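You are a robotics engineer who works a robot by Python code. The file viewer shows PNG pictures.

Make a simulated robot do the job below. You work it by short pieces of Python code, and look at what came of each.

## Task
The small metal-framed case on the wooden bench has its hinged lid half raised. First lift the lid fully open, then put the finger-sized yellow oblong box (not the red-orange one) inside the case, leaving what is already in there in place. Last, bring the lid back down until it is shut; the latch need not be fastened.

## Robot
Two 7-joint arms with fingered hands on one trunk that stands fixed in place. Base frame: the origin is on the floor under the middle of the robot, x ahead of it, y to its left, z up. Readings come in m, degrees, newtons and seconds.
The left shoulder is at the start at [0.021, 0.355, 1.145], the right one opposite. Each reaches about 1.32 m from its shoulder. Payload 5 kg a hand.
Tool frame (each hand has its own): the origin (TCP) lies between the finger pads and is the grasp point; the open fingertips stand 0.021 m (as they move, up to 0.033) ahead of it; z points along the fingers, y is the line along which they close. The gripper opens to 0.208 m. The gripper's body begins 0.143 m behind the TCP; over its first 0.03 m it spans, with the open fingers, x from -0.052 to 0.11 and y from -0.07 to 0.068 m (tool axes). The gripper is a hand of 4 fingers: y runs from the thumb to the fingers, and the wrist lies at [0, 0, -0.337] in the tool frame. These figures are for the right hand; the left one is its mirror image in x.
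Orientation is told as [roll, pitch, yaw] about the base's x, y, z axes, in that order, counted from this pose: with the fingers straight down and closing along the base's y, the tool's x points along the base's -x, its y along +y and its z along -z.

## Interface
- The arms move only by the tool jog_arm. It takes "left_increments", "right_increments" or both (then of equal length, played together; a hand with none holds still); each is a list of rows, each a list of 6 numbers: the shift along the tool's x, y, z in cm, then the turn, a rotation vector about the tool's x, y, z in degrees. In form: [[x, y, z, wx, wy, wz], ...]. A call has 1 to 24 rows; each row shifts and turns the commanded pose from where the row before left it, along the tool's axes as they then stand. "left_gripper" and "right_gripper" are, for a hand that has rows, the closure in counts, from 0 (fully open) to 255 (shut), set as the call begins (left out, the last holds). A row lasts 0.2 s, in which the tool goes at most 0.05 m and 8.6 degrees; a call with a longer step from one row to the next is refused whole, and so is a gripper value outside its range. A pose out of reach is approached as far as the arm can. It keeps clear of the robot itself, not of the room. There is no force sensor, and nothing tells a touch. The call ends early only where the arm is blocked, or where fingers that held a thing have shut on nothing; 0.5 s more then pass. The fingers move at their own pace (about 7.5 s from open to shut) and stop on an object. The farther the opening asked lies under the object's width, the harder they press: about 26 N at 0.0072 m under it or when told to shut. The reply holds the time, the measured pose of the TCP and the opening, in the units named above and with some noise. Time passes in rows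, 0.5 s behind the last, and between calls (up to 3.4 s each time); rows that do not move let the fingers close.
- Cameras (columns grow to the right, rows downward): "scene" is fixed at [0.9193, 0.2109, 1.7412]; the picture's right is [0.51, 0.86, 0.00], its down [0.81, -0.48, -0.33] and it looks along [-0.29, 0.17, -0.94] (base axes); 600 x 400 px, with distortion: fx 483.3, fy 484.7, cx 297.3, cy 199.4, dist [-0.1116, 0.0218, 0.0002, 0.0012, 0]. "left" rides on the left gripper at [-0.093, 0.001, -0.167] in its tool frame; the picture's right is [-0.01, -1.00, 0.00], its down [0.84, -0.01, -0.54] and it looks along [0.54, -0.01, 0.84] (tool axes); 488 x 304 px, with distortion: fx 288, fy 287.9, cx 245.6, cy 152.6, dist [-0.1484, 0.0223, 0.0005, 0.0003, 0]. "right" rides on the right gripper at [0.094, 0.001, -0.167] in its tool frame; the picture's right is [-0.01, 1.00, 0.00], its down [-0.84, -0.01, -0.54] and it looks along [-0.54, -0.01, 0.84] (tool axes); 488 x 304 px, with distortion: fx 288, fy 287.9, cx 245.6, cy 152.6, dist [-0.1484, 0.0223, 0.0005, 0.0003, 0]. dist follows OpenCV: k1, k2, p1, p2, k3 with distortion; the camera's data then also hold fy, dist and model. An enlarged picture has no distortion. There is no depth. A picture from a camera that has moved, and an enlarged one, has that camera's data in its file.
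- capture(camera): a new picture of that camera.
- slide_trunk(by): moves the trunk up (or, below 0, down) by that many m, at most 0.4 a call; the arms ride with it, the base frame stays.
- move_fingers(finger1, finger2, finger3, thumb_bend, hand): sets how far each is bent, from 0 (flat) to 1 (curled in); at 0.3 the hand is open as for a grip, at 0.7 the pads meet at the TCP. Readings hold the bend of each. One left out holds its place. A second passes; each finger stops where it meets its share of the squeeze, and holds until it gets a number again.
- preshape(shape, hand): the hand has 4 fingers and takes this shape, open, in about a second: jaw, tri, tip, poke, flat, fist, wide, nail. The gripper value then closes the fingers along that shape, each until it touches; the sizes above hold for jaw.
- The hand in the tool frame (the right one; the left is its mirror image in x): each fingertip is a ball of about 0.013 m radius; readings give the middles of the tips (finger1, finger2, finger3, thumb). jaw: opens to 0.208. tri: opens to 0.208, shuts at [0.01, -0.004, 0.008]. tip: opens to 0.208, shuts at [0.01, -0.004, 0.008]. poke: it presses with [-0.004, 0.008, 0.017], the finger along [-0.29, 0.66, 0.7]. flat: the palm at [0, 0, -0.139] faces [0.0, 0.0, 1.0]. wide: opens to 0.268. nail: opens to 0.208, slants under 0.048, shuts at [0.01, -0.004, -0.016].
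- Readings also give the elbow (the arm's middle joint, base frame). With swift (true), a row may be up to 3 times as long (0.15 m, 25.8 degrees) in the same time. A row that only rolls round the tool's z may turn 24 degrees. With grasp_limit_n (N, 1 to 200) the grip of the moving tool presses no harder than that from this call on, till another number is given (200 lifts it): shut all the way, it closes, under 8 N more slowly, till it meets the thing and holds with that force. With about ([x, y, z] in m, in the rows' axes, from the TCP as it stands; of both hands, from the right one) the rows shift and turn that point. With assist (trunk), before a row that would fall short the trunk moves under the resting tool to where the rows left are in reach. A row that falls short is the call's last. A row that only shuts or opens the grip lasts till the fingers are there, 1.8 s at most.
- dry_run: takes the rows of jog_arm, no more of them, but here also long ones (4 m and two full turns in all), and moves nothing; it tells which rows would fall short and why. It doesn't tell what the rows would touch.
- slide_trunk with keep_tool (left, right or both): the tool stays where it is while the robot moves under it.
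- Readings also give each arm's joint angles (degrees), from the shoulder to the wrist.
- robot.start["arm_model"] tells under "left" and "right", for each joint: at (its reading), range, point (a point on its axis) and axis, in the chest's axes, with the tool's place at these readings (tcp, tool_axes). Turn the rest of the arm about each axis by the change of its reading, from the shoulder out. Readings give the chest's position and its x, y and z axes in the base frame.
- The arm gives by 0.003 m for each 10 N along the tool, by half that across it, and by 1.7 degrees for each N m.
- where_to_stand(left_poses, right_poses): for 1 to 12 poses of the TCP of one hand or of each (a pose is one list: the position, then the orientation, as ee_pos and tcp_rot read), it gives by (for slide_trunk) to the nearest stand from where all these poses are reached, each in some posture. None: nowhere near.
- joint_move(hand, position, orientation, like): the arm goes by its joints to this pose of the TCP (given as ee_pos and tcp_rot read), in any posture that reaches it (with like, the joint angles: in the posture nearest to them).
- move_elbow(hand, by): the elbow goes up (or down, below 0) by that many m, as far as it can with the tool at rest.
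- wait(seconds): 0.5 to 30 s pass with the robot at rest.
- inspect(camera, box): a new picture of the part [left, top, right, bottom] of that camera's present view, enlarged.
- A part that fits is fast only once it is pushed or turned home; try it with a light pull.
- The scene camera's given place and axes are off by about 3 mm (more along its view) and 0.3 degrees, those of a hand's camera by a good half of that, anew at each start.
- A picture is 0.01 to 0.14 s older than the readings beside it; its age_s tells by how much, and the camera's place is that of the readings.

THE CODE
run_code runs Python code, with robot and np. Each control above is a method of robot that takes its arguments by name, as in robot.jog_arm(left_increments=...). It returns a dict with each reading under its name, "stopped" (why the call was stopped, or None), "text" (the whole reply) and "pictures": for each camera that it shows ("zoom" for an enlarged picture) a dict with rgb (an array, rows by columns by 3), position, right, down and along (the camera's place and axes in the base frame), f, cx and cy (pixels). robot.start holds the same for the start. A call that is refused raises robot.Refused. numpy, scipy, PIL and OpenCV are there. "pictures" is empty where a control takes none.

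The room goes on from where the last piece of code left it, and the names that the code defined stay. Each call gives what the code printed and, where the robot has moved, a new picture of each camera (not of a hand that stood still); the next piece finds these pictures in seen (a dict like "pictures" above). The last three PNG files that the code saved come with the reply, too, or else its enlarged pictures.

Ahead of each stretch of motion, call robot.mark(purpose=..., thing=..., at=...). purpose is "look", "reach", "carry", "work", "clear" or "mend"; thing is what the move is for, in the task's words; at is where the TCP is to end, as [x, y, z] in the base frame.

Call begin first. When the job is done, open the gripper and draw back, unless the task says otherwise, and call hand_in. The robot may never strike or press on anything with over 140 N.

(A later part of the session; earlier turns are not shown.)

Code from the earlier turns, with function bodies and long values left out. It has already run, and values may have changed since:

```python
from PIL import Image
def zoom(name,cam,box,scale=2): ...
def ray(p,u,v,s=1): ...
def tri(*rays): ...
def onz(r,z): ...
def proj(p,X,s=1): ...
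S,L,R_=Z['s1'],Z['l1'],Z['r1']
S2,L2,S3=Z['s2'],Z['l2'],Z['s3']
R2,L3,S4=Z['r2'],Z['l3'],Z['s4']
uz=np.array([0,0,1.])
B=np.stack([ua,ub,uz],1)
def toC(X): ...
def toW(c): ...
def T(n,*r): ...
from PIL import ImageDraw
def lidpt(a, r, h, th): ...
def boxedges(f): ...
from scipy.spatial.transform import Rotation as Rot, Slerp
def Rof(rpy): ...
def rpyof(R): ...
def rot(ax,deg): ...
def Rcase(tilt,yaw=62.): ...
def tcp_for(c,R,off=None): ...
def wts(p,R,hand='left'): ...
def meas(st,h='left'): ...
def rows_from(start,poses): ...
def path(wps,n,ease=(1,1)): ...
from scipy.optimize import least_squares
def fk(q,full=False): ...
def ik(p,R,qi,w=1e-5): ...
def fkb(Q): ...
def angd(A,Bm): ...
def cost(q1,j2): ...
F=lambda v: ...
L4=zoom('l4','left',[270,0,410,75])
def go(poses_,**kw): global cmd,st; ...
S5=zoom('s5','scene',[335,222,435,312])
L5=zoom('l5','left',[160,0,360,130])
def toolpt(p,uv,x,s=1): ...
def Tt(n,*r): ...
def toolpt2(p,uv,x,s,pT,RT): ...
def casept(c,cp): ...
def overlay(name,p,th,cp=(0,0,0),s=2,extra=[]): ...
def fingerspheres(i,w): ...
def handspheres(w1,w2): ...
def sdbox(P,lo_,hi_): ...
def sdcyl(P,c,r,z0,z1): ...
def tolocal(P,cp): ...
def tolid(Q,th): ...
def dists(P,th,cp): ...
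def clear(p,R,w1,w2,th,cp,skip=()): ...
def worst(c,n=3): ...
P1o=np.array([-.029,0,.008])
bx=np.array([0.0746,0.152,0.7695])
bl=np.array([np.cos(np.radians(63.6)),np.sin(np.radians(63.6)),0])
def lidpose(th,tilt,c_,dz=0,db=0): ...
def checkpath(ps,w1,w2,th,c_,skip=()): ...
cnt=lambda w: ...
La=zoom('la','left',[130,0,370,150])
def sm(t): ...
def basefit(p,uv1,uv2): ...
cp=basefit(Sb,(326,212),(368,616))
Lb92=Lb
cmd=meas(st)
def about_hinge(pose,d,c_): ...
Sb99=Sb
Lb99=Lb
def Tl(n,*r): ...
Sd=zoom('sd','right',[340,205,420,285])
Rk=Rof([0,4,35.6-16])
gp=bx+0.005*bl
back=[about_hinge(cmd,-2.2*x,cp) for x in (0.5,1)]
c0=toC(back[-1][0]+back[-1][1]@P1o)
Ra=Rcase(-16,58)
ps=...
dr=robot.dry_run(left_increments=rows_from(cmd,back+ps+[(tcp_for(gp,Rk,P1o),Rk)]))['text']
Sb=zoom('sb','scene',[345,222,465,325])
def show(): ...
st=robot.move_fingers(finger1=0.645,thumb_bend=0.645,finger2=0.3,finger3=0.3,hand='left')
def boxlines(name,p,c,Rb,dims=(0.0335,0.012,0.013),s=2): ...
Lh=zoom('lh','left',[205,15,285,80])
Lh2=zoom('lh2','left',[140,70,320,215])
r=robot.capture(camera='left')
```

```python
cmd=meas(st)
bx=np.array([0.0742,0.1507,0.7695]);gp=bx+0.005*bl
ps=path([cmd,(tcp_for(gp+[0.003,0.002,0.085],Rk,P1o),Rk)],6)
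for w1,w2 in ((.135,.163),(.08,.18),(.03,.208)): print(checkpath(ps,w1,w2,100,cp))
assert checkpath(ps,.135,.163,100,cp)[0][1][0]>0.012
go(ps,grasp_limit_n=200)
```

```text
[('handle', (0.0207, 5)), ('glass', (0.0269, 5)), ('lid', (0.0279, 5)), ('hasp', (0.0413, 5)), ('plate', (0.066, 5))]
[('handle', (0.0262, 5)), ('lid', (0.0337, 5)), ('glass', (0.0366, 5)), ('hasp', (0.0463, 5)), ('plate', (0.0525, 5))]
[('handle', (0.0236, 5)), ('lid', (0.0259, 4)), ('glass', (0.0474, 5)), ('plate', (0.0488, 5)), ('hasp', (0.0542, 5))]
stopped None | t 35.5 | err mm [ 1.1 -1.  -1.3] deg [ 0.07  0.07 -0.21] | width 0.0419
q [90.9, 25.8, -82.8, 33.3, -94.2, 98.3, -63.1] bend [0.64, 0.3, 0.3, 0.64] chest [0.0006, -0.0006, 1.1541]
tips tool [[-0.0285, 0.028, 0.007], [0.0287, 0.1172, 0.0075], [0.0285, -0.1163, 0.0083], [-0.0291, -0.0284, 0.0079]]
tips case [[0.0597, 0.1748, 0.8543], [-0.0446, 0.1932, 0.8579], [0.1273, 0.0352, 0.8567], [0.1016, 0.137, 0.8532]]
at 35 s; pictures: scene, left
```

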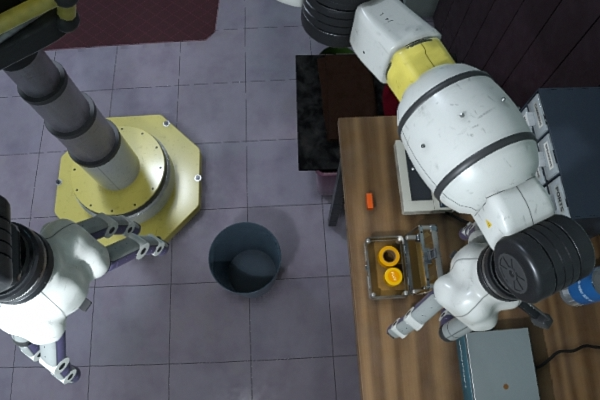

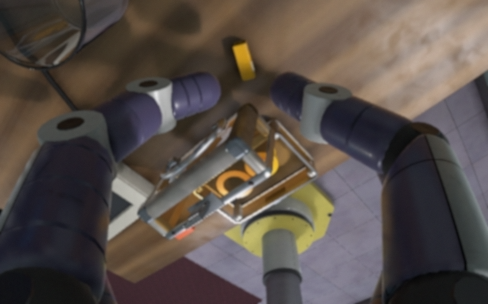

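```python
Li=zoom('li','left',[205,25,285,90])
cmd=meas(st)
ps=path([cmd,(tcp_for(gp+[0,0,0.02],Rk,P1o),Rk)],8)
print(checkpath(ps,.03,.208,100,cp))
go(ps)
Lj=zoom('lj','left',[180,45,310,130]);boxlines('lj',Lj,np.array([0.0742,0.1507,0.7615]),rot(uz,63.6));stj=st
Rj=zoom('rj','right',[340,215,420,295])
```

```text
li 4.46 times; it has an f, cx and cy of its own {'position': array([1.041 , 0.5495, 1.022 ]), 'right': array([ 0.3456, -0.9384, -0.0032]), 'down': array([-0.7529, -0.2792,  0.596 ]), 'along': array([-0.5601, -0.2036, -0.803 ]), 'f': 1285.4, 'cx': 247.0, 'cy': 589.6, 'age_s': 0.024, 'rgb': (308, 488, 3)}
[('handle', (0.0198, 7)), ('bench', (0.0215, 7)), ('lid', (0.022, 7)), ('hasp', (0.0248, 7)), ('glass', (0.0266, 7))]
stopped None | t 37.5 | err mm [-0.5  0.5  0.3] deg [-0.01  0.14 -0.21] | width 0.0419
q [86.9, 27.0, -83.0, 35.6, -94.4, 94.5, -62.1] bend [0.64, 0.3, 0.3, 0.64] chest [0.0007, -0.0003, 1.1541]
tips tool [[-0.0285, 0.028, 0.007], [0.0287, 0.1172, 0.0075], [0.0289, -0.117, 0.0084], [-0.0291, -0.0284, 0.0079]]
tips case [[0.0551, 0.1743, 0.7908], [-0.0492, 0.1926, 0.7946], [0.123, 0.0339, 0.7933], [0.0969, 0.1365, 0.7898]]
lj 3.49 times; it has an f, cx and cy of its own {'position': array([1.0371, 0.549 , 0.9575]), 'right': array([ 0.3469, -0.9379, -0.0012]), 'down': array([-0.7528, -0.2792,  0.5961]), 'along': array([-0.5594, -0.2058, -0.8029]), 'f': 1005.5, 'cx': 246.1, 'cy': 387.3, 'age_s': 0.048, 'rgb': (308, 488, 3)}
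rj 3.28 times; it has an f, cx and cy of its own {'position': array([ 0.5883, -0.0423,  1.1642]), 'right': array([-0.4503,  0.8929,  0.0002]), 'down': array([0.7522, 0.3793, 0.5389]), 'along': array([ 0.4811,  0.2428, -0.8424]), 'f': 945.6, 'cx': -232.0, 'cy': -209.7, 'age_s': 0.022, 'rgb': (308, 488, 3)}
at 37 s; pictures: scene, left, li.png, lj.png, rj.png
```

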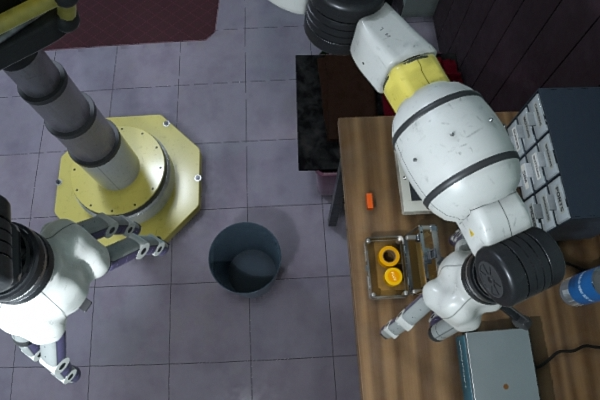

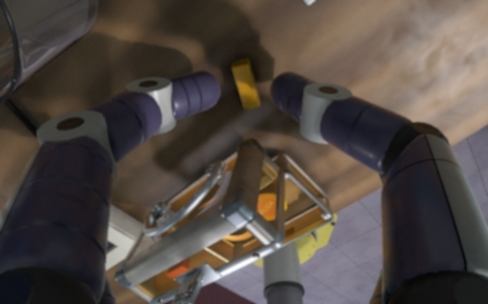

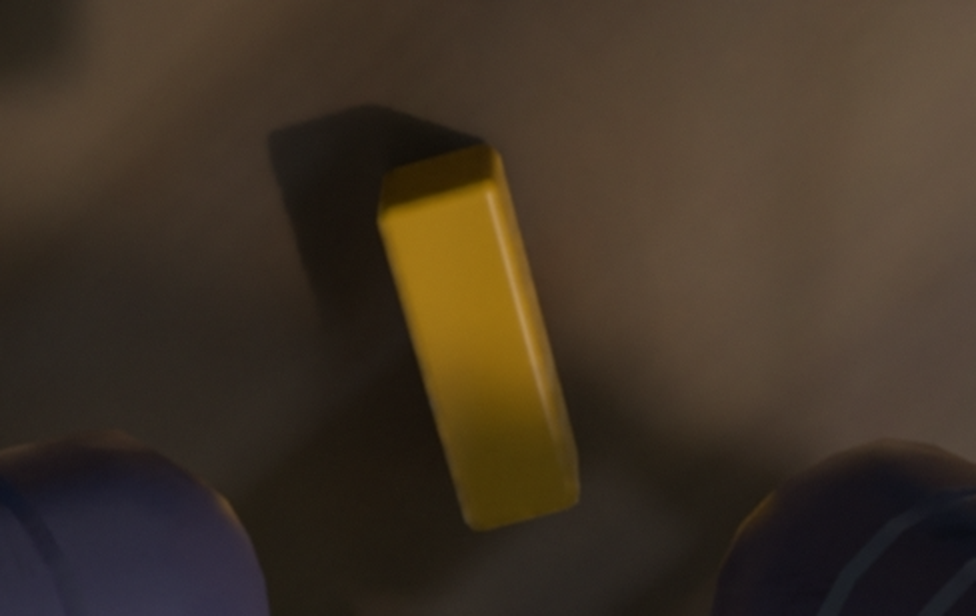

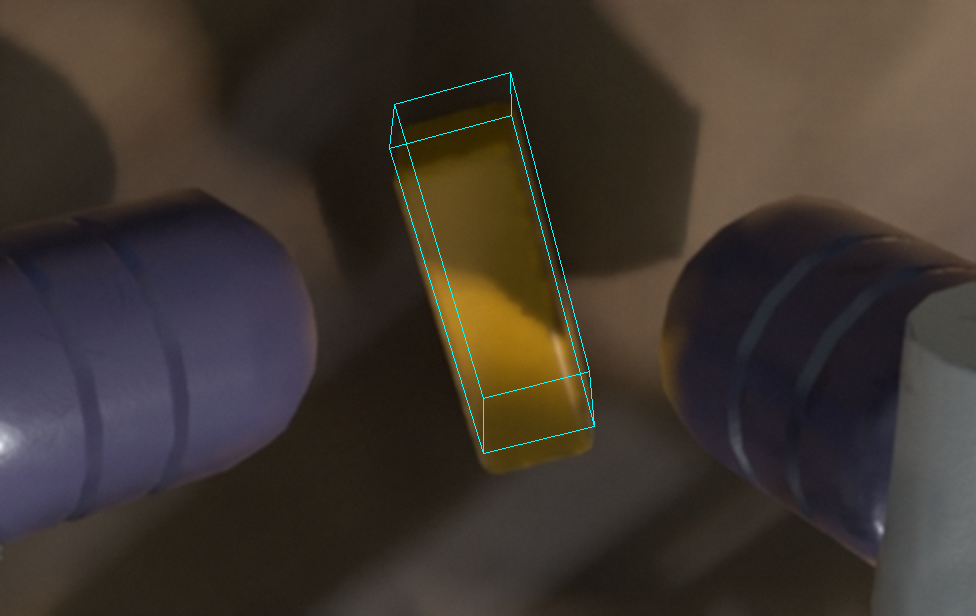

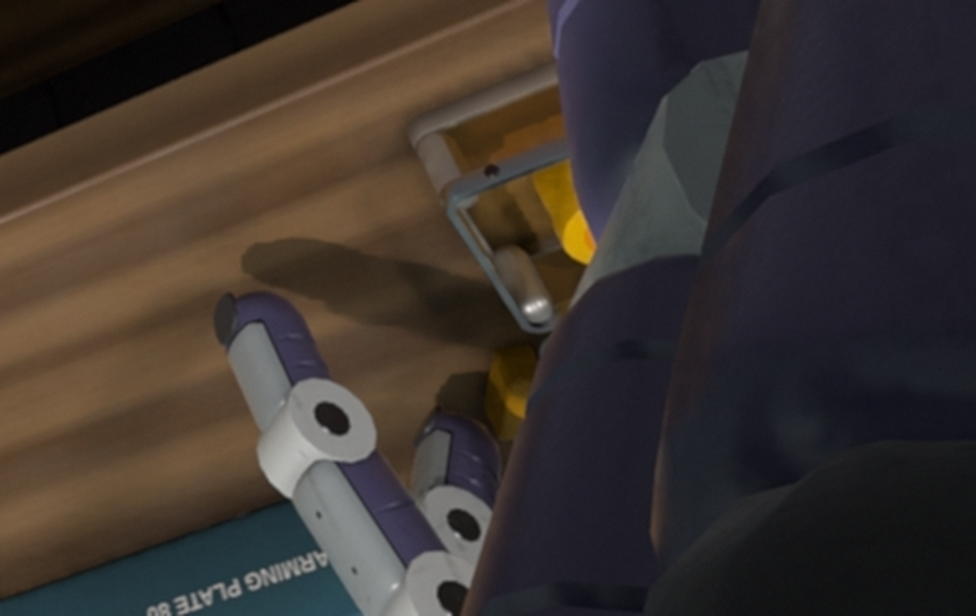

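```python
obs=[]
def ob(n,*a):
    for cam,p,u,v in a: obs.append((n,cam,p,np.array([u,v],float)))
ob('st47',('s',S,746,110),('l',L3,684,168),('l',L4,219,22))
ob('ra47',('s',S,470,147),('l',L3,912,517),('l',L4,381,343))
ob('rb47',('s',S,519,577),('l',L4,764,200))
ob('st0',('s',S5,712,139),('l',L5,150,115),('l',La,181,132))
ob('ra99',('s',Sb99,850,93),('l',Lb99,288,387));ob('rb99',('s',Sb99,912,525),('l',Lb99,656,391))
ob('ra',('s',Sb,718,77),('l',Lh2,293,553));ob('rb',('s',Sb,768,438),('l',Lh2,579,352))
ob('brv',('s',S,329,633),('r',R2,432,149))
ob('tb',('s',S2,621,702),('l',L2,706,146),('l',L3,145,331),('l',Lb92,121,217),('l',Lb99,121,217))
ob('ta',('s',S2,563,238),('l',L2,332,367));ob('bench',('s',S2,190,94),('l',L2,317,580))
ob('FL',('s',S3,760,432),('l',Lh,400,218),('l',Li,376,212),('l',Lj,394,179))
ob('FR',('s',S3,720,555),('l',Lh,500,188),('l',Li,497,177),('l',Lj,515,146),('r',Sd,502,518))
ob('NR',('s',S3,369,405),('l',Lh,577,478),('l',Li,582,500),('l',Lj,594,448),('r',Sd,514,457),('l',Lb92,727,96),('l',Lb99,740,90))
ob('NL',('s',S3,409,283),('l',Lh,477,506),('l',Li,466,535),('l',Lj,483,478))
ob('FRb',('s',S3,677,569),('l',Lh,497,162),('l',Li,497,141),('l',Lj,508,100),('r',Sd,488,483))
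ob('NRb',('s',S3,331,421),('r',Sd,497,425))
pj,Rj_=meas(stj);tips=pj+np.array(stj['left_fingertips'])@Rj_.T
known={'f1':tips[0],'th':tips[3],'f3':tips[2]}
ob('f1',('l',Lj,175,330));ob('th',('l',Lj,802,338),('r',Rj,459,450));ob('f3',('r',Rj,260,333))
names=sorted({o[0] for o in obs}-set(known))
X0=np.array([tri(*[ray(p,*uv,2) for n_,c,p,uv in obs if n_==n])[0] for n in names])
def corr(p,x):
    A=np.stack([p['right'],p['down'],p['along']],1);A2=A@Rot.from_rotvec(x[3:]).as_matrix();q=dict(p)
    q['position']=p['position']+A@x[:3];q['right'],q['down'],q['along']=A2.T;return q
ci={'s':0,'l':1,'r':2};sig=np.r_[.003,.003,.006,[.005]*3,[.0018]*3,[.003]*3,[.0018]*3,[.003]*3]
def resid(x,usek=True):
    X=dict(zip(names,x[18:].reshape(-1,3)));X.update(known);out=[x[:18]/sig]
    for n,c,p,uv in obs:
        q=corr(p,x[6*ci[c]:6*ci[c]+6]);d=np.linalg.norm(X[n]-p['position'])
        out.append((proj(q,X[n],2)[0]-uv)/2/p['f']*d/((0.0012 if usek else 1) if n in known else 0.0007))
    return np.concatenate(out)
for usek in (False,True):
    s=least_squares(resid,np.r_[np.zeros(18),X0.ravel()],x_scale=1e-3,args=(usek,));cal=s.x[:18]
    sd=np.sqrt(np.diag(np.linalg.inv(s.jac.T@s.jac)))
    print('rms',np.sqrt(np.mean(s.fun[18:]**2)),'cal',cal.reshape(3,6))
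    XB=dict(zip(names,toC(s.x[18:].reshape(-1,3))))
    for n in ('FL','FR','NR','NL','FRb','NRb','bench','brv','ra','rb'): print(n,XB[n],sd[18+3*names.index(n)+2].round(4))
    print('top centre',np.mean([XB[n] for n in ('FL','FR','NR','NL')],0))
```

```text
rms 0.6960447269723511 cal [[-0.0007  0.0009  0.0009  0.0015  0.0006  0.0016]
 [ 0.0006 -0.0008 -0.0019 -0.0039  0.0013  0.0013]
 [-0.001   0.      0.0005  0.0002 -0.0015 -0.    ]]
FL [0.077  0.1675 0.773 ] 0.0019
FR [0.0874 0.1622 0.7723] 0.0014
NR [0.0725 0.1325 0.7716] 0.0012
NL [0.0618 0.1379 0.7724] 0.0016
FRb [0.087  0.1623 0.7594] 0.0014
NRb [0.0727 0.1323 0.7596] 0.0016
bench [-0.3587 -0.0212  0.7577] 0.002
brv [ 0.0432 -0.0008  0.7863] 0.0016
ra [-0.05    0.1033  0.8654] 0.0014
rb [0.0403 0.103  0.8654] 0.0015
top centre [0.0747 0.15   0.7723]
rms 0.7747495732924262 cal [[-0.0019 -0.0002 -0.0006  0.0011  0.0014 -0.001 ]
 [-0.0002  0.0008 -0.0027 -0.0026  0.0015  0.0018]
 [-0.0002  0.0009  0.0001 -0.0014 -0.0007 -0.0001]]
FL [0.0762 0.1677 0.7749] 0.0017
FR [0.0868 0.1626 0.7749] 0.0008
NR [0.0717 0.1328 0.774 ] 0.0007
NL [0.061  0.1381 0.7742] 0.0014
FRb [0.0864 0.1626 0.762 ] 0.0009
NRb [0.072  0.1323 0.7626] 0.0012
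bench [-0.3598 -0.0218  0.7579] 0.0021
brv [ 0.0428 -0.0009  0.7892] 0.0012
ra [-0.051   0.1033  0.8665] 0.0013
rb [0.0395 0.1031 0.8668] 0.0014
top centre [0.0739 0.1503 0.7745]
at 37 s; pictures: none, as the robot has not moved
```

```python
zb=0.759
bx=np.array([0.0743,0.1502,0.7720]);gp=bx+0.005*bl
cmd=meas(st)
ps=path([cmd,(tcp_for(gp,Rk,P1o),Rk)],6)
go(ps,grasp_limit_n=8)
Lk=zoom('lk','left',[180,45,310,130]);Rk_=zoom('rk','right',[340,215,420,295])
```

```text
stopped None | t 39.1 | err mm [0.7 0.  3.1] deg [ 0.58 -0.26  0.39] | width 0.0415
q [86.0, 27.6, -83.1, 37.0, -94.7, 93.1, -60.8] bend [0.64, 0.3, 0.3, 0.64] chest [0.0003, -0.0005, 1.1541]
tips tool [[-0.0285, 0.028, 0.007], [0.0287, 0.1172, 0.0075], [0.0289, -0.117, 0.0084], [-0.0291, -0.0284, 0.0079]]
tips case [[0.056, 0.1733, 0.7765], [-0.0485, 0.1906, 0.7797], [0.1254, 0.0337, 0.778], [0.0983, 0.136, 0.7754]]
lk 3.49 times; it has an f, cx and cy of its own {'position': array([1.0365, 0.5482, 0.9455]), 'right': array([ 0.3557, -0.9346, -0.0029]), 'down': array([-0.7564, -0.2897,  0.5864]), 'along': array([-0.5488, -0.2063, -0.8101]), 'f': 1005.5, 'cx': 246.1, 'cy': 387.3, 'age_s': 0.04, 'rgb': (308, 488, 3)}
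rk 3.28 times; it has an f, cx and cy of its own {'position': array([ 0.588 , -0.0427,  1.1644]), 'right': array([-0.4501,  0.893 ,  0.0004]), 'down': array([0.7521, 0.3788, 0.5394]), 'along': array([ 0.4815,  0.243 , -0.8421]), 'f': 945.6, 'cx': -232.0, 'cy': -209.7, 'age_s': 0.047, 'rgb': (308, 488, 3)}
at 39 s; pictures: scene, left, lk.png, rk.png
```

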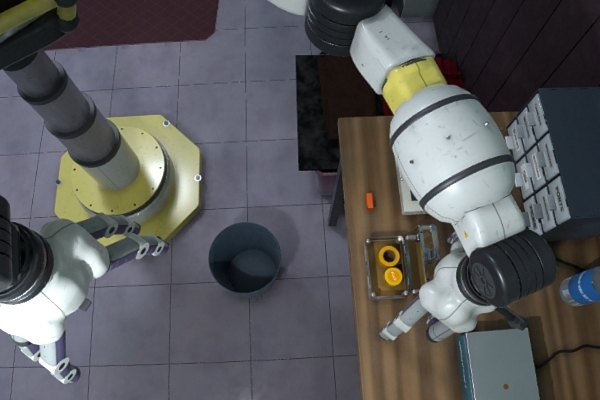

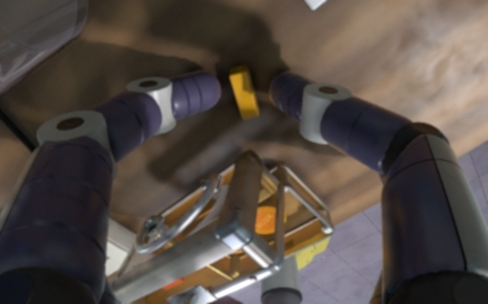

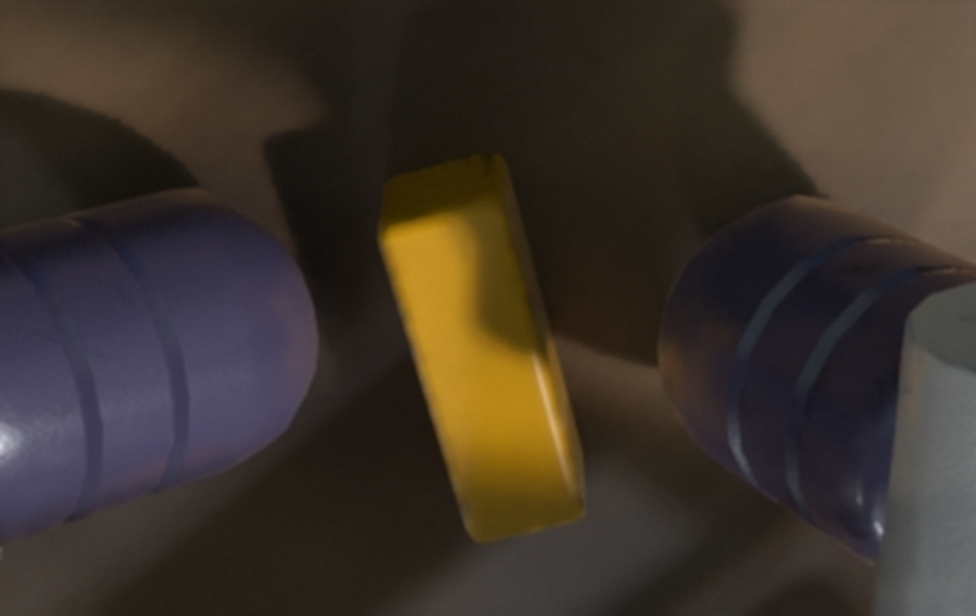

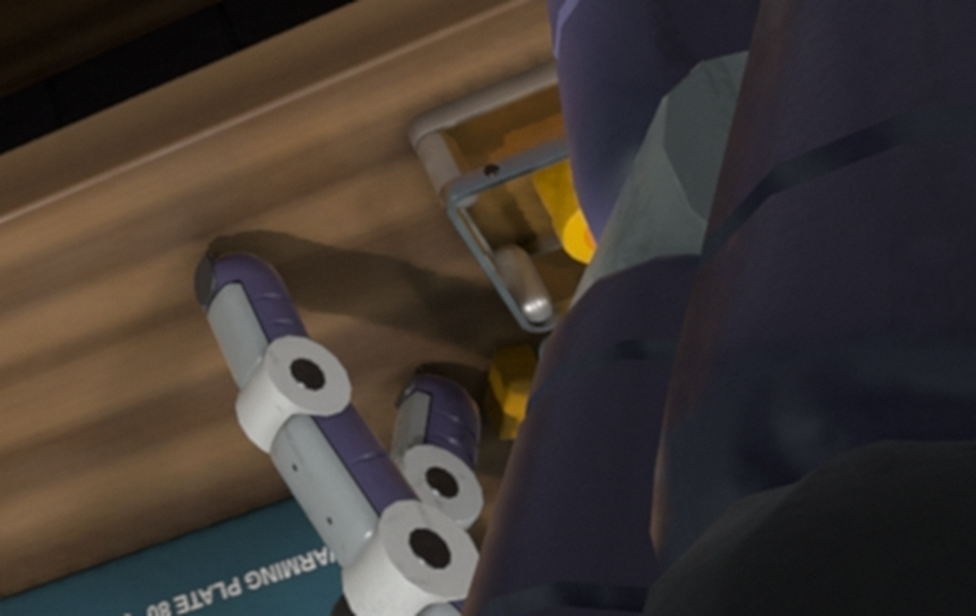

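```python
go([(cmd[0]+[0,0,0.0024],cmd[1])])
st=robot.move_fingers(finger1=0.7,thumb_bend=0.7,hand='left');show()
Lk=zoom('lk','left',[180,45,310,130]);Rk_=zoom('rk','right',[350,235,410,295])
```

```text
stopped None | t 39.8 | err mm [0.5 0.9 0.2] deg [ 0.5  -0.05  0.38] | width 0.0401
q [86.0, 27.4, -83.1, 36.5, -94.6, 93.3, -61.0] bend [0.64, 0.3, 0.3, 0.64] chest [0.0004, -0.0005, 1.154]
tips tool [[-0.0285, 0.028, 0.007], [0.0287, 0.1172, 0.0075], [0.0289, -0.117, 0.0084], [-0.0291, -0.0284, 0.0079]]
tips case [[0.0558, 0.1742, 0.776], [-0.0487, 0.1915, 0.7795], [0.1251, 0.0345, 0.7774], [0.098, 0.1369, 0.7747]]
stopped None t 40.9 width 0.0364 bend [0.65, 0.3, 0.3, 0.65]
tips tool [[-0.0289, 0.0253, 0.0095], [0.0287, 0.1172, 0.0075], [0.0289, -0.117, 0.0084], [-0.0292, -0.0256, 0.0086]]
tips case [[0.0582, 0.1724, 0.7747], [-0.0485, 0.1913, 0.7801], [0.1254, 0.0344, 0.7796], [0.0962, 0.1386, 0.7757]]
lk 3.49 times; it has an f, cx and cy of its own {'position': array([1.037 , 0.5497, 0.9468]), 'right': array([ 0.3554, -0.9347, -0.0002]), 'down': array([-0.7559, -0.2875,  0.5882]), 'along': array([-0.5499, -0.2089, -0.8087]), 'f': 1005.5, 'cx': 246.1, 'cy': 387.3, 'age_s': 0.048, 'rgb': (308, 488, 3)}
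rk 4.32 times; it has an f, cx and cy of its own {'position': array([ 0.588 , -0.0426,  1.1644]), 'right': array([-0.4503,  0.8929,  0.0002]), 'down': array([0.7521, 0.3792, 0.539 ]), 'along': array([ 0.4812,  0.2428, -0.8423]), 'f': 1243.0, 'cx': -378.9, 'cy': -367.5, 'age_s': 0.022, 'rgb': (308, 488, 3)}
at 41 s; pictures: scene, left, lk.png, rk.png
```

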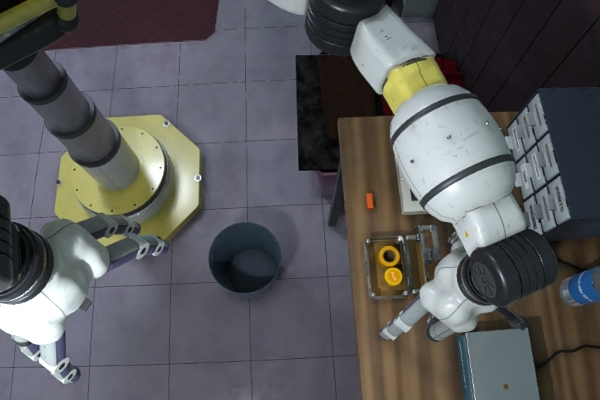

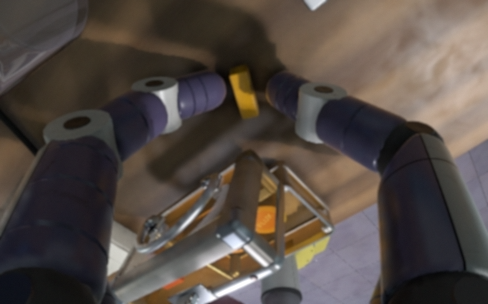

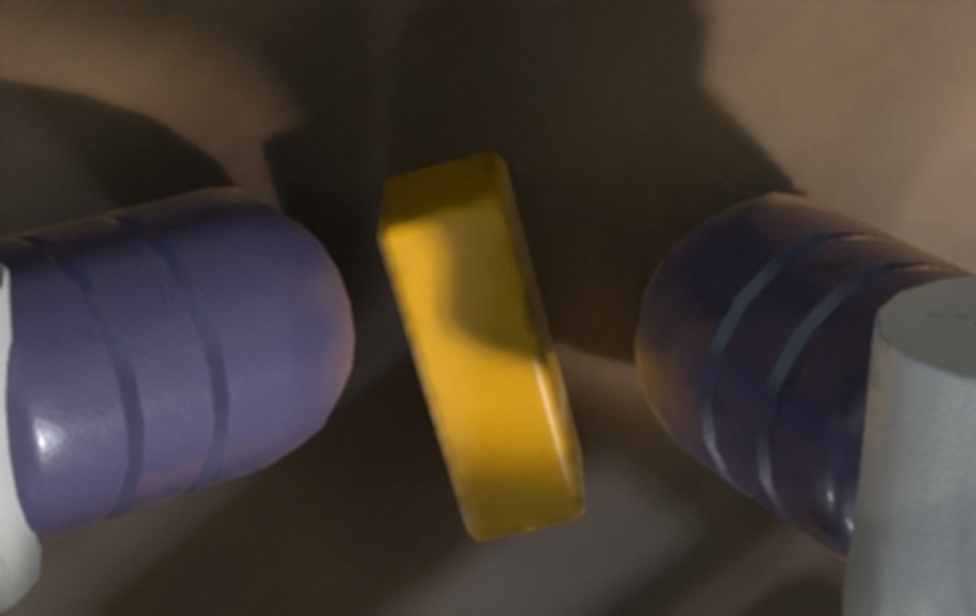

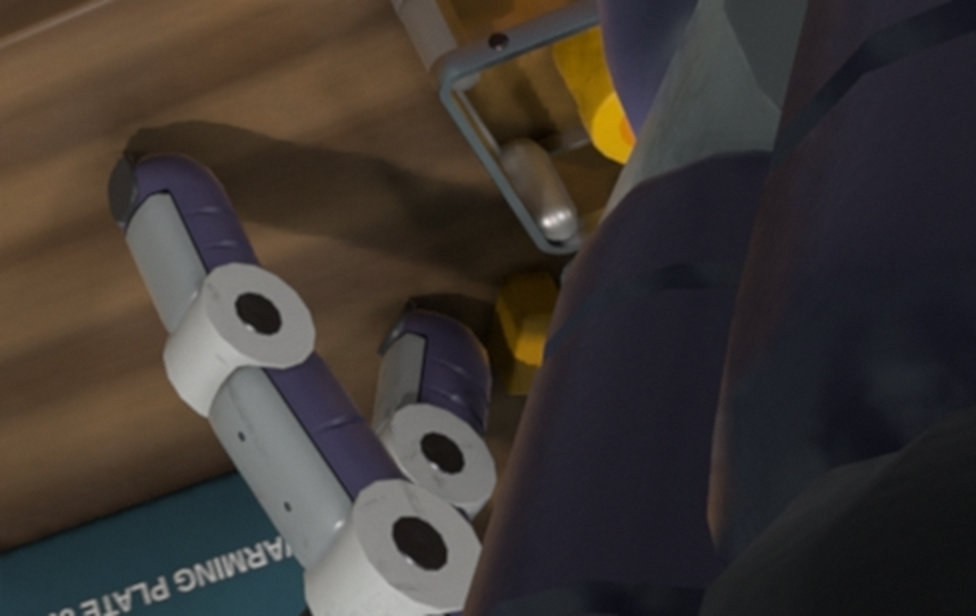

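```python
st=robot.wait(seconds=1.5);show();print((meas(st)[0]-cmd[0])@B*1000)
Lk=zoom('lk','left',[180,45,310,130]);Rk_=zoom('rk','right',[350,235,410,295])
```

```text
stopped None t 42.4 width 0.0348 bend [0.65, 0.3, 0.3, 0.66]
tips tool [[-0.0297, 0.0244, 0.0098], [0.0287, 0.1172, 0.0075], [0.0289, -0.117, 0.0084], [-0.0303, -0.0241, 0.0103]]
tips case [[0.0609, 0.1718, 0.7745], [-0.0469, 0.1907, 0.7802], [0.1269, 0.0338, 0.7797], [0.0974, 0.1398, 0.774]]
[2.2345 0.1579 1.6965]
lk 3.49 times; it has an f, cx and cy of its own {'position': array([1.0375, 0.5488, 0.9465]), 'right': array([ 0.3554, -0.9347, -0.0005]), 'down': array([-0.7559, -0.2877,  0.588 ]), 'along': array([-0.5498, -0.2086, -0.8089]), 'f': 1005.5, 'cx': 246.1, 'cy': 387.3, 'age_s': 0.041, 'rgb': (308, 488, 3)}
rk 4.32 times; it has an f, cx and cy of its own {'position': array([ 0.5879, -0.0426,  1.1645]), 'right': array([-0.4503,  0.8929,  0.0002]), 'down': array([0.752 , 0.3792, 0.5392]), 'along': array([ 0.4813,  0.2429, -0.8422]), 'f': 1243.0, 'cx': -378.9, 'cy': -367.5, 'age_s': 0.048, 'rgb': (308, 488, 3)}
at 42 s; pictures: scene, lk.png, rk.png
```

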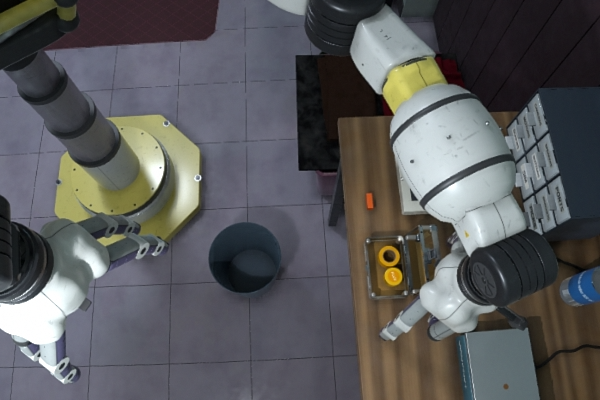

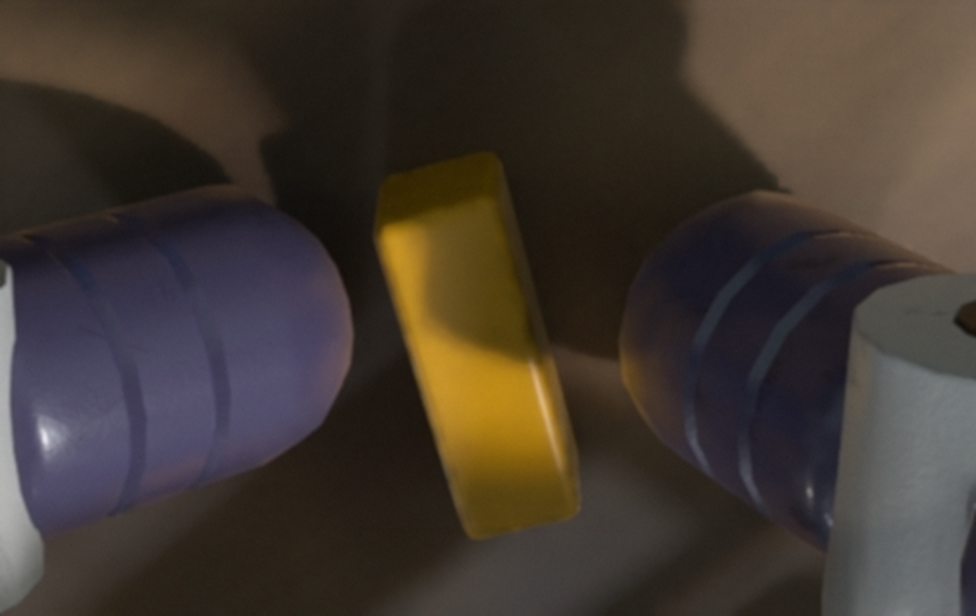

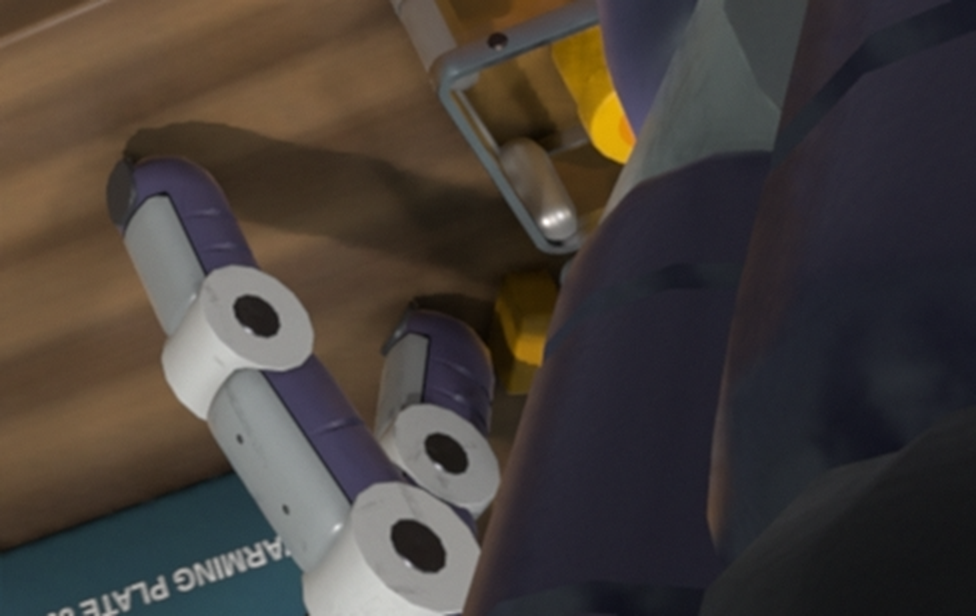

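```python
up=(cmd[0]+[0,0,0.0012],cmd[1])
go([up]*4,grasp_limit_n=16)
Lk=zoom('lk','left',[180,45,310,130]);Rk_=zoom('rk','right',[350,235,410,295])
```

```text
stopped None | t 43.5 | err mm [1.2 1.1 1.1] deg [ 0.44 -0.26  0.39] | width 0.0348
q [86.1, 27.5, -83.0, 36.7, -94.5, 93.3, -61.0] bend [0.65, 0.3, 0.3, 0.66] chest [0.0005, -0.0005, 1.1541]
tips tool [[-0.0296, 0.0236, 0.0102], [0.0287, 0.1172, 0.0075], [0.0289, -0.117, 0.0084], [-0.0303, -0.0241, 0.0103]]
tips case [[0.0604, 0.1721, 0.7748], [-0.048, 0.1916, 0.7812], [0.1259, 0.0347, 0.7799], [0.0963, 0.1407, 0.7745]]
lk 3.49 times; it has an f, cx and cy of its own {'position': array([1.0359, 0.5495, 0.9464]), 'right': array([ 0.355 , -0.9348,  0.0002]), 'down': array([-0.7556, -0.2869,  0.5889]), 'along': array([-0.5504, -0.2092, -0.8083]), 'f': 1005.5, 'cx': 246.1, 'cy': 387.3, 'age_s': 0.035, 'rgb': (308, 488, 3)}
rk 4.32 times; it has an f, cx and cy of its own {'position': array([ 0.5881, -0.0425,  1.1644]), 'right': array([-0.4503,  0.8929,  0.0001]), 'down': array([0.7521, 0.3793, 0.539 ]), 'along': array([ 0.4812,  0.2428, -0.8423]), 'f': 1243.0, 'cx': -378.9, 'cy': -367.5, 'age_s': 0.043, 'rgb': (308, 488, 3)}
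at 44 s; pictures: scene, lk.png, rk.png
```

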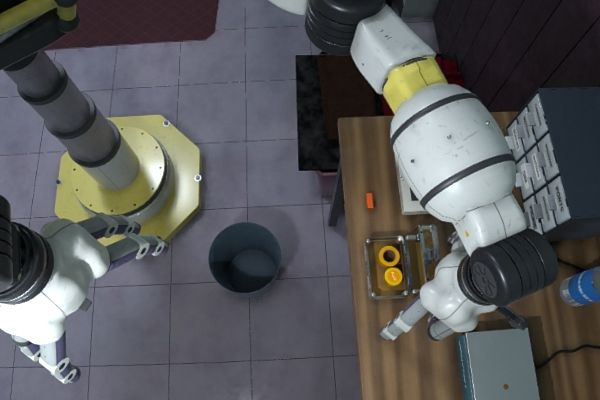

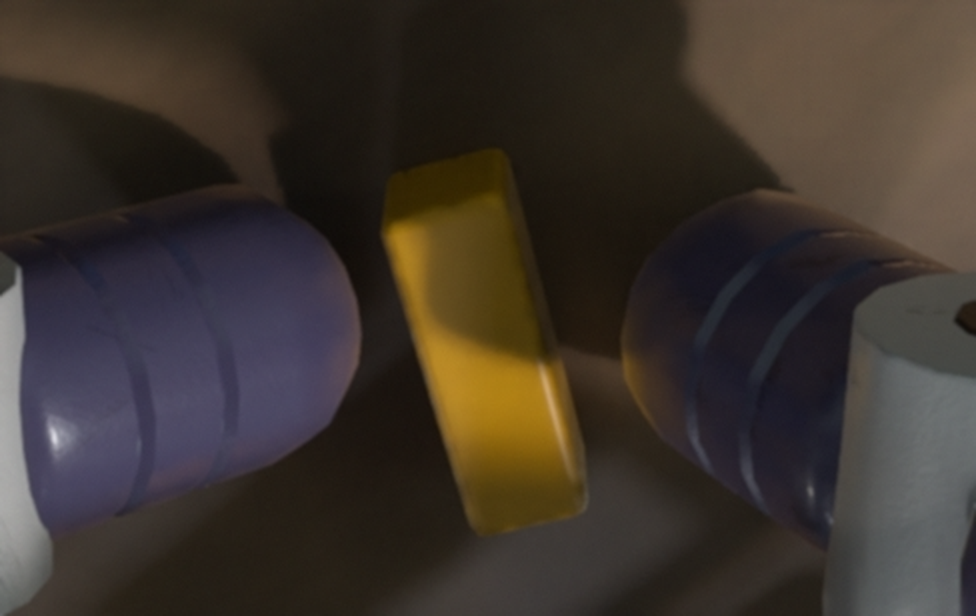

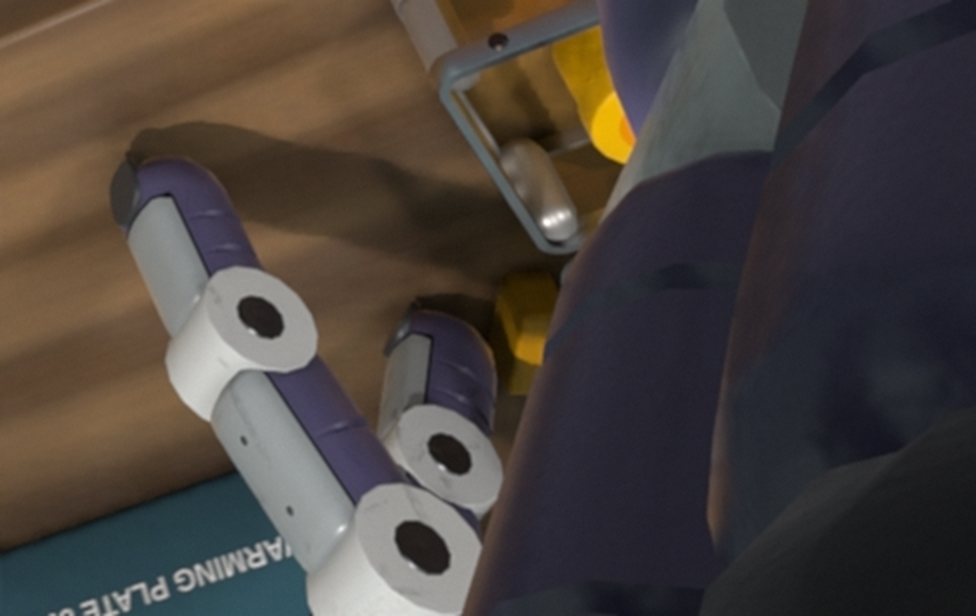

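```python
st=robot.move_fingers(finger1=0.72,thumb_bend=0.72,hand='left');show();print((meas(st)[0]-cmd[0])@B*1000)
Lk=zoom('lk','left',[180,45,310,130]);Rk_=zoom('rk','right',[350,235,410,295])
```

```text
stopped None t 44.5 width 0.0191 bend [0.68, 0.3, 0.3, 0.68]
tips tool [[-0.029, 0.0188, 0.008], [0.0287, 0.1172, 0.0075], [0.0289, -0.117, 0.0084], [-0.0288, -0.0149, 0.0079]]
tips case [[0.064, 0.1674, 0.7764], [-0.0476, 0.1904, 0.7808], [0.1262, 0.0335, 0.7795], [0.0889, 0.1447, 0.7764]]
[ 1.5695 -0.0825  0.5965]
lk 3.49 times; it has an f, cx and cy of its own {'position': array([1.0358, 0.5493, 0.9436]), 'right': array([ 0.3544, -0.9351, -0.003 ]), 'down': array([-0.7521, -0.287 ,  0.5933]), 'along': array([-0.5556, -0.2079, -0.805 ]), 'f': 1005.5, 'cx': 246.1, 'cy': 387.3, 'age_s': 0.031, 'rgb': (308, 488, 3)}
rk 4.32 times; it has an f, cx and cy of its own {'position': array([ 0.5882, -0.0424,  1.1644]), 'right': array([-0.4503,  0.8929,  0.0001]), 'down': array([0.7522, 0.3793, 0.5389]), 'along': array([ 0.4811,  0.2427, -0.8424]), 'f': 1243.0, 'cx': -378.9, 'cy': -367.5, 'age_s': 0.038, 'rgb': (308, 488, 3)}
at 45 s; pictures: scene, left, lk.png, rk.png
```

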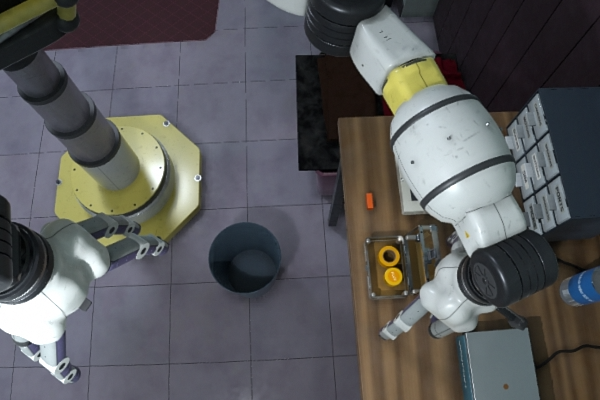

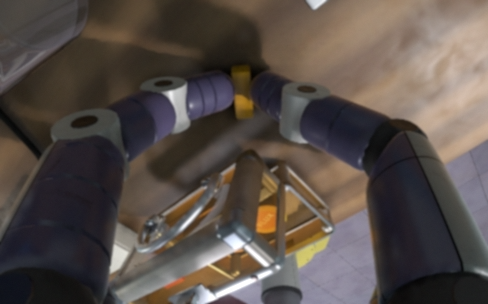

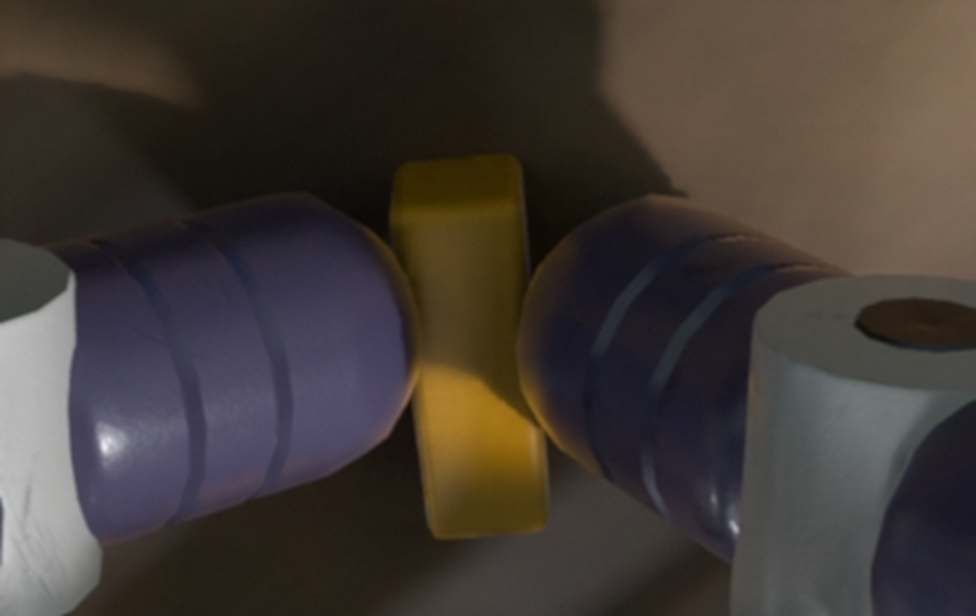

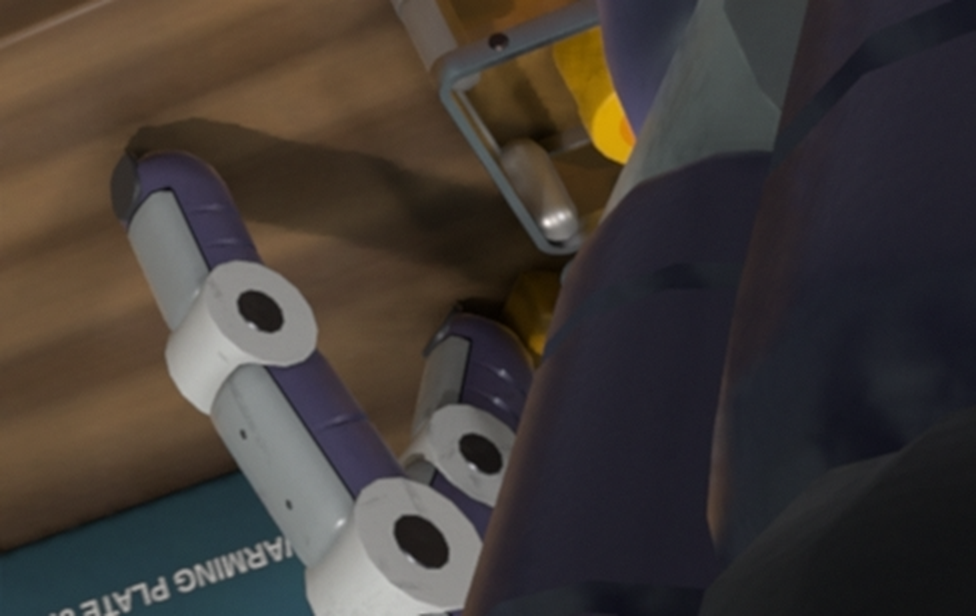

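```python
robot.mark(purpose='carry',thing='yellow oblong box',at=F(tcp_for([0.0,0.032,0.795],Rof([0,-15,88]),P1o)))
p,R=cmd
go([(p+[0,0,z]+B@np.array([.1,.1,0])*z,R) for z in (0.001,0.004,0.009,0.015,0.020,0.022)])
Lk=zoom('lk','left',[180,45,310,130]);Rk_=zoom('rk','right',[350,235,410,295])
```

```text
stopped None | t 46.2 | err mm [-0.6  1.3 -1.7] deg [ 0.29 -0.13  0.39] | width 0.0191
q [87.4, 26.8, -83.0, 35.1, -94.4, 94.7, -61.8] bend [0.68, 0.3, 0.3, 0.68] chest [0.0006, -0.0004, 1.1541]
tips tool [[-0.0286, 0.019, 0.0072], [0.0287, 0.1172, 0.0075], [0.0289, -0.117, 0.0084], [-0.0288, -0.0149, 0.0079]]
tips case [[0.0637, 0.1708, 0.7969], [-0.0476, 0.194, 0.8005], [0.1263, 0.0371, 0.7992], [0.089, 0.1482, 0.7961]]
lk 3.49 times; it has an f, cx and cy of its own {'position': array([1.0392, 0.5505, 0.9651]), 'right': array([ 0.3549, -0.9349, -0.0015]), 'down': array([-0.7529, -0.2868,  0.5923]), 'along': array([-0.5542, -0.2092, -0.8057]), 'f': 1005.5, 'cx': 246.1, 'cy': 387.3, 'age_s': 0.039, 'rgb': (308, 488, 3)}
rk 4.32 times; it has an f, cx and cy of its own {'position': array([ 0.5882, -0.0424,  1.1643]), 'right': array([-0.4503,  0.8929,  0.0002]), 'down': array([0.7522, 0.3792, 0.5389]), 'along': array([ 0.4811,  0.2428, -0.8424]), 'f': 1243.0, 'cx': -378.9, 'cy': -367.5, 'age_s': 0.046, 'rgb': (308, 488, 3)}
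at 46 s; pictures: scene, left, lk.png, rk.png
```

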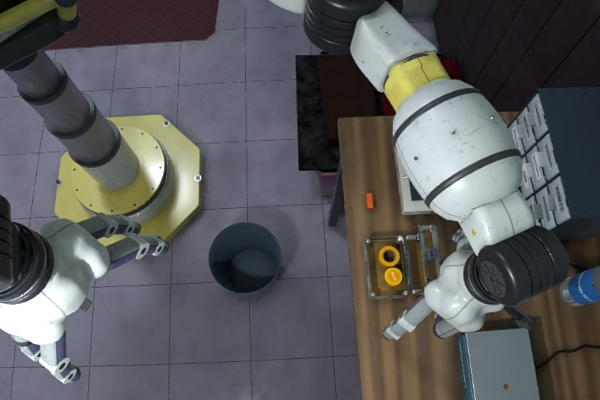

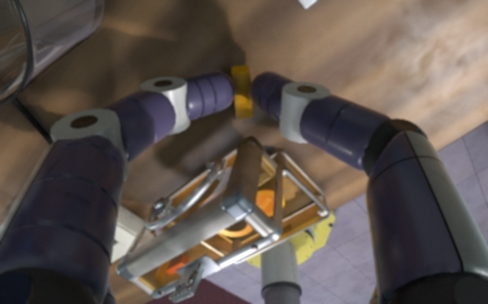

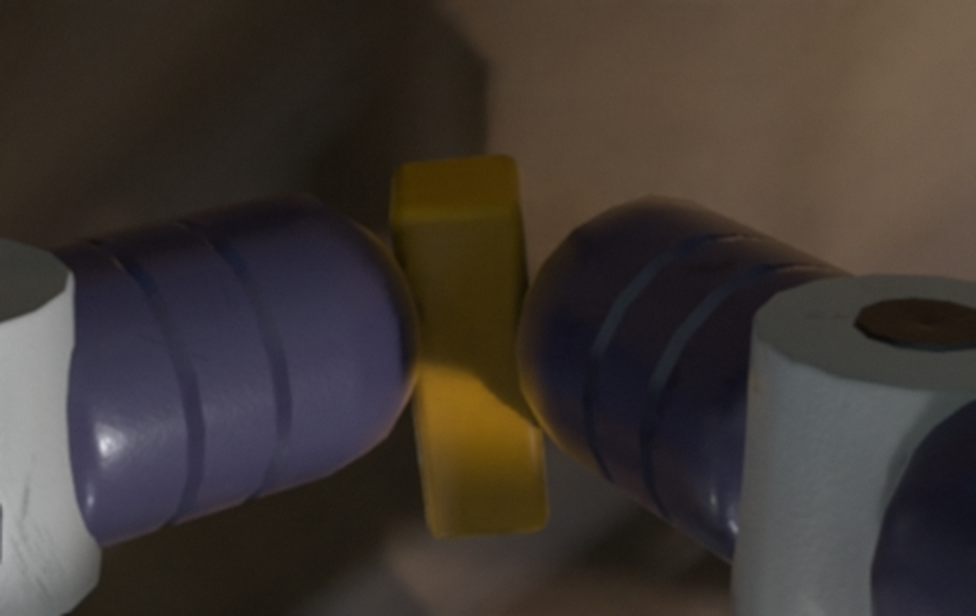

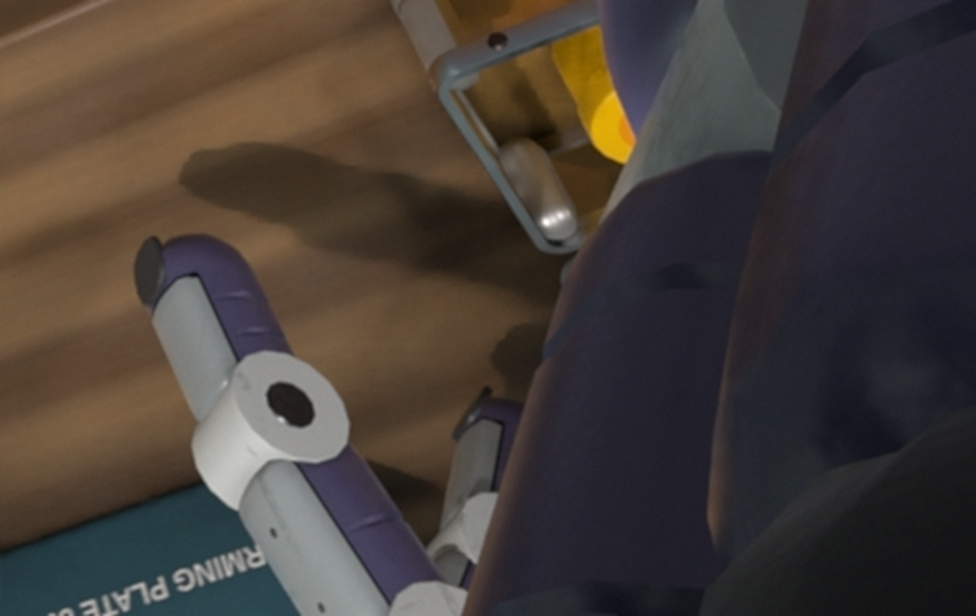

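```python
def resid2(x):
    X=dict(zip(names,x[18:].reshape(-1,3)))
    return np.r_[resid(x,True),[(X[n][2]-0.7603)/0.001 for n in ('FRb','NRb','bench')]]
s=least_squares(resid2,s.x,x_scale=1e-3);cal=s.x[:18];XB=dict(zip(names,toC(s.x[18:].reshape(-1,3))))
for n in names: print(n,XB[n])
cs=lambda p:corr(p,cal[:6]);cl=lambda p:corr(p,cal[6:12]);cr=lambda p:corr(p,cal[12:])
cmd=meas(st);pT,RT=cmd
dims=np.array([0.0333,0.012,0.0125])
uvs={(-1,1,1):(394,163),(-1,-1,1):(518,151),(-1,1,-1):(388,217),(-1,-1,-1):(523,206),(1,1,-1):(425,541),(1,-1,-1):(551,532)}
def rb(x):
    Rb=Rot.from_rotvec(x[3:]).as_matrix();o=[]
    for k,uv in uvs.items(): o+=list((proj(cl(Lk),pT+RT@(x[:3]+Rb@(np.array(k)*dims/2)),2)[0]-uv)/4)
    return np.r_[o,(x[2]-0.0175)/0.001,(x[4]+np.radians(4))/0.05]
sb_=least_squares(rb,[-0.024,0,0.0175,0,0,0],x_scale=1e-3);bT=sb_.x[:3];RbT=Rot.from_rotvec(sb_.x[3:]).as_matrix();print(bT,np.degrees(sb_.x[3:]),sb_.fun.round(1))
Se=zoom('se','scene',[360,232,420,303])
```

```text
FL [0.0762 0.1679 0.7744]
FR [0.0867 0.1627 0.7742]
FRb [0.0863 0.1628 0.761 ]
NL [0.061  0.1383 0.7738]
NR [0.0717 0.1329 0.7734]
NRb [0.0719 0.133  0.7611]
bench [-0.3592 -0.0206  0.7598]
brv [ 0.0425 -0.0006  0.7884]
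ra [-0.0509  0.1036  0.8665]
ra47 [-0.047   0.0287  0.8528]
ra99 [-0.0512  0.1062  0.8668]
rb [0.0395 0.1033 0.8666]
rb47 [0.043  0.0285 0.8535]
rb99 [0.0394 0.1062 0.867 ]
st0 [-0.0526  0.0679  0.8236]
st47 [-0.0571  0.0929  0.8322]
ta [-0.2835  0.0971  0.7867]
tb [-0.1191  0.0963  0.7868]
[-0.0236  0.      0.0169] [-0.131  -4.5202 -5.6597] [-0.3  0.6  0.5  0.8  0.1 -0.1 -0.1 -0.3  0.6 -0.5 -0.7 -0.6 -0.6 -0.2]
se 5.50 times; it has an f, cx and cy of its own {'position': array([0.9193, 0.2109, 1.7412]), 'right': array([0.5123, 0.8588, 0.    ]), 'down': array([ 0.8096, -0.483 , -0.3334]), 'along': array([-0.2863,  0.1708, -0.9428]), 'f': 2656.5, 'cx': -213.8, 'cy': -179.0, 'age_s': 0.045, 'rgb': (396, 600, 3)}
at 46 s; pictures: se.png
```

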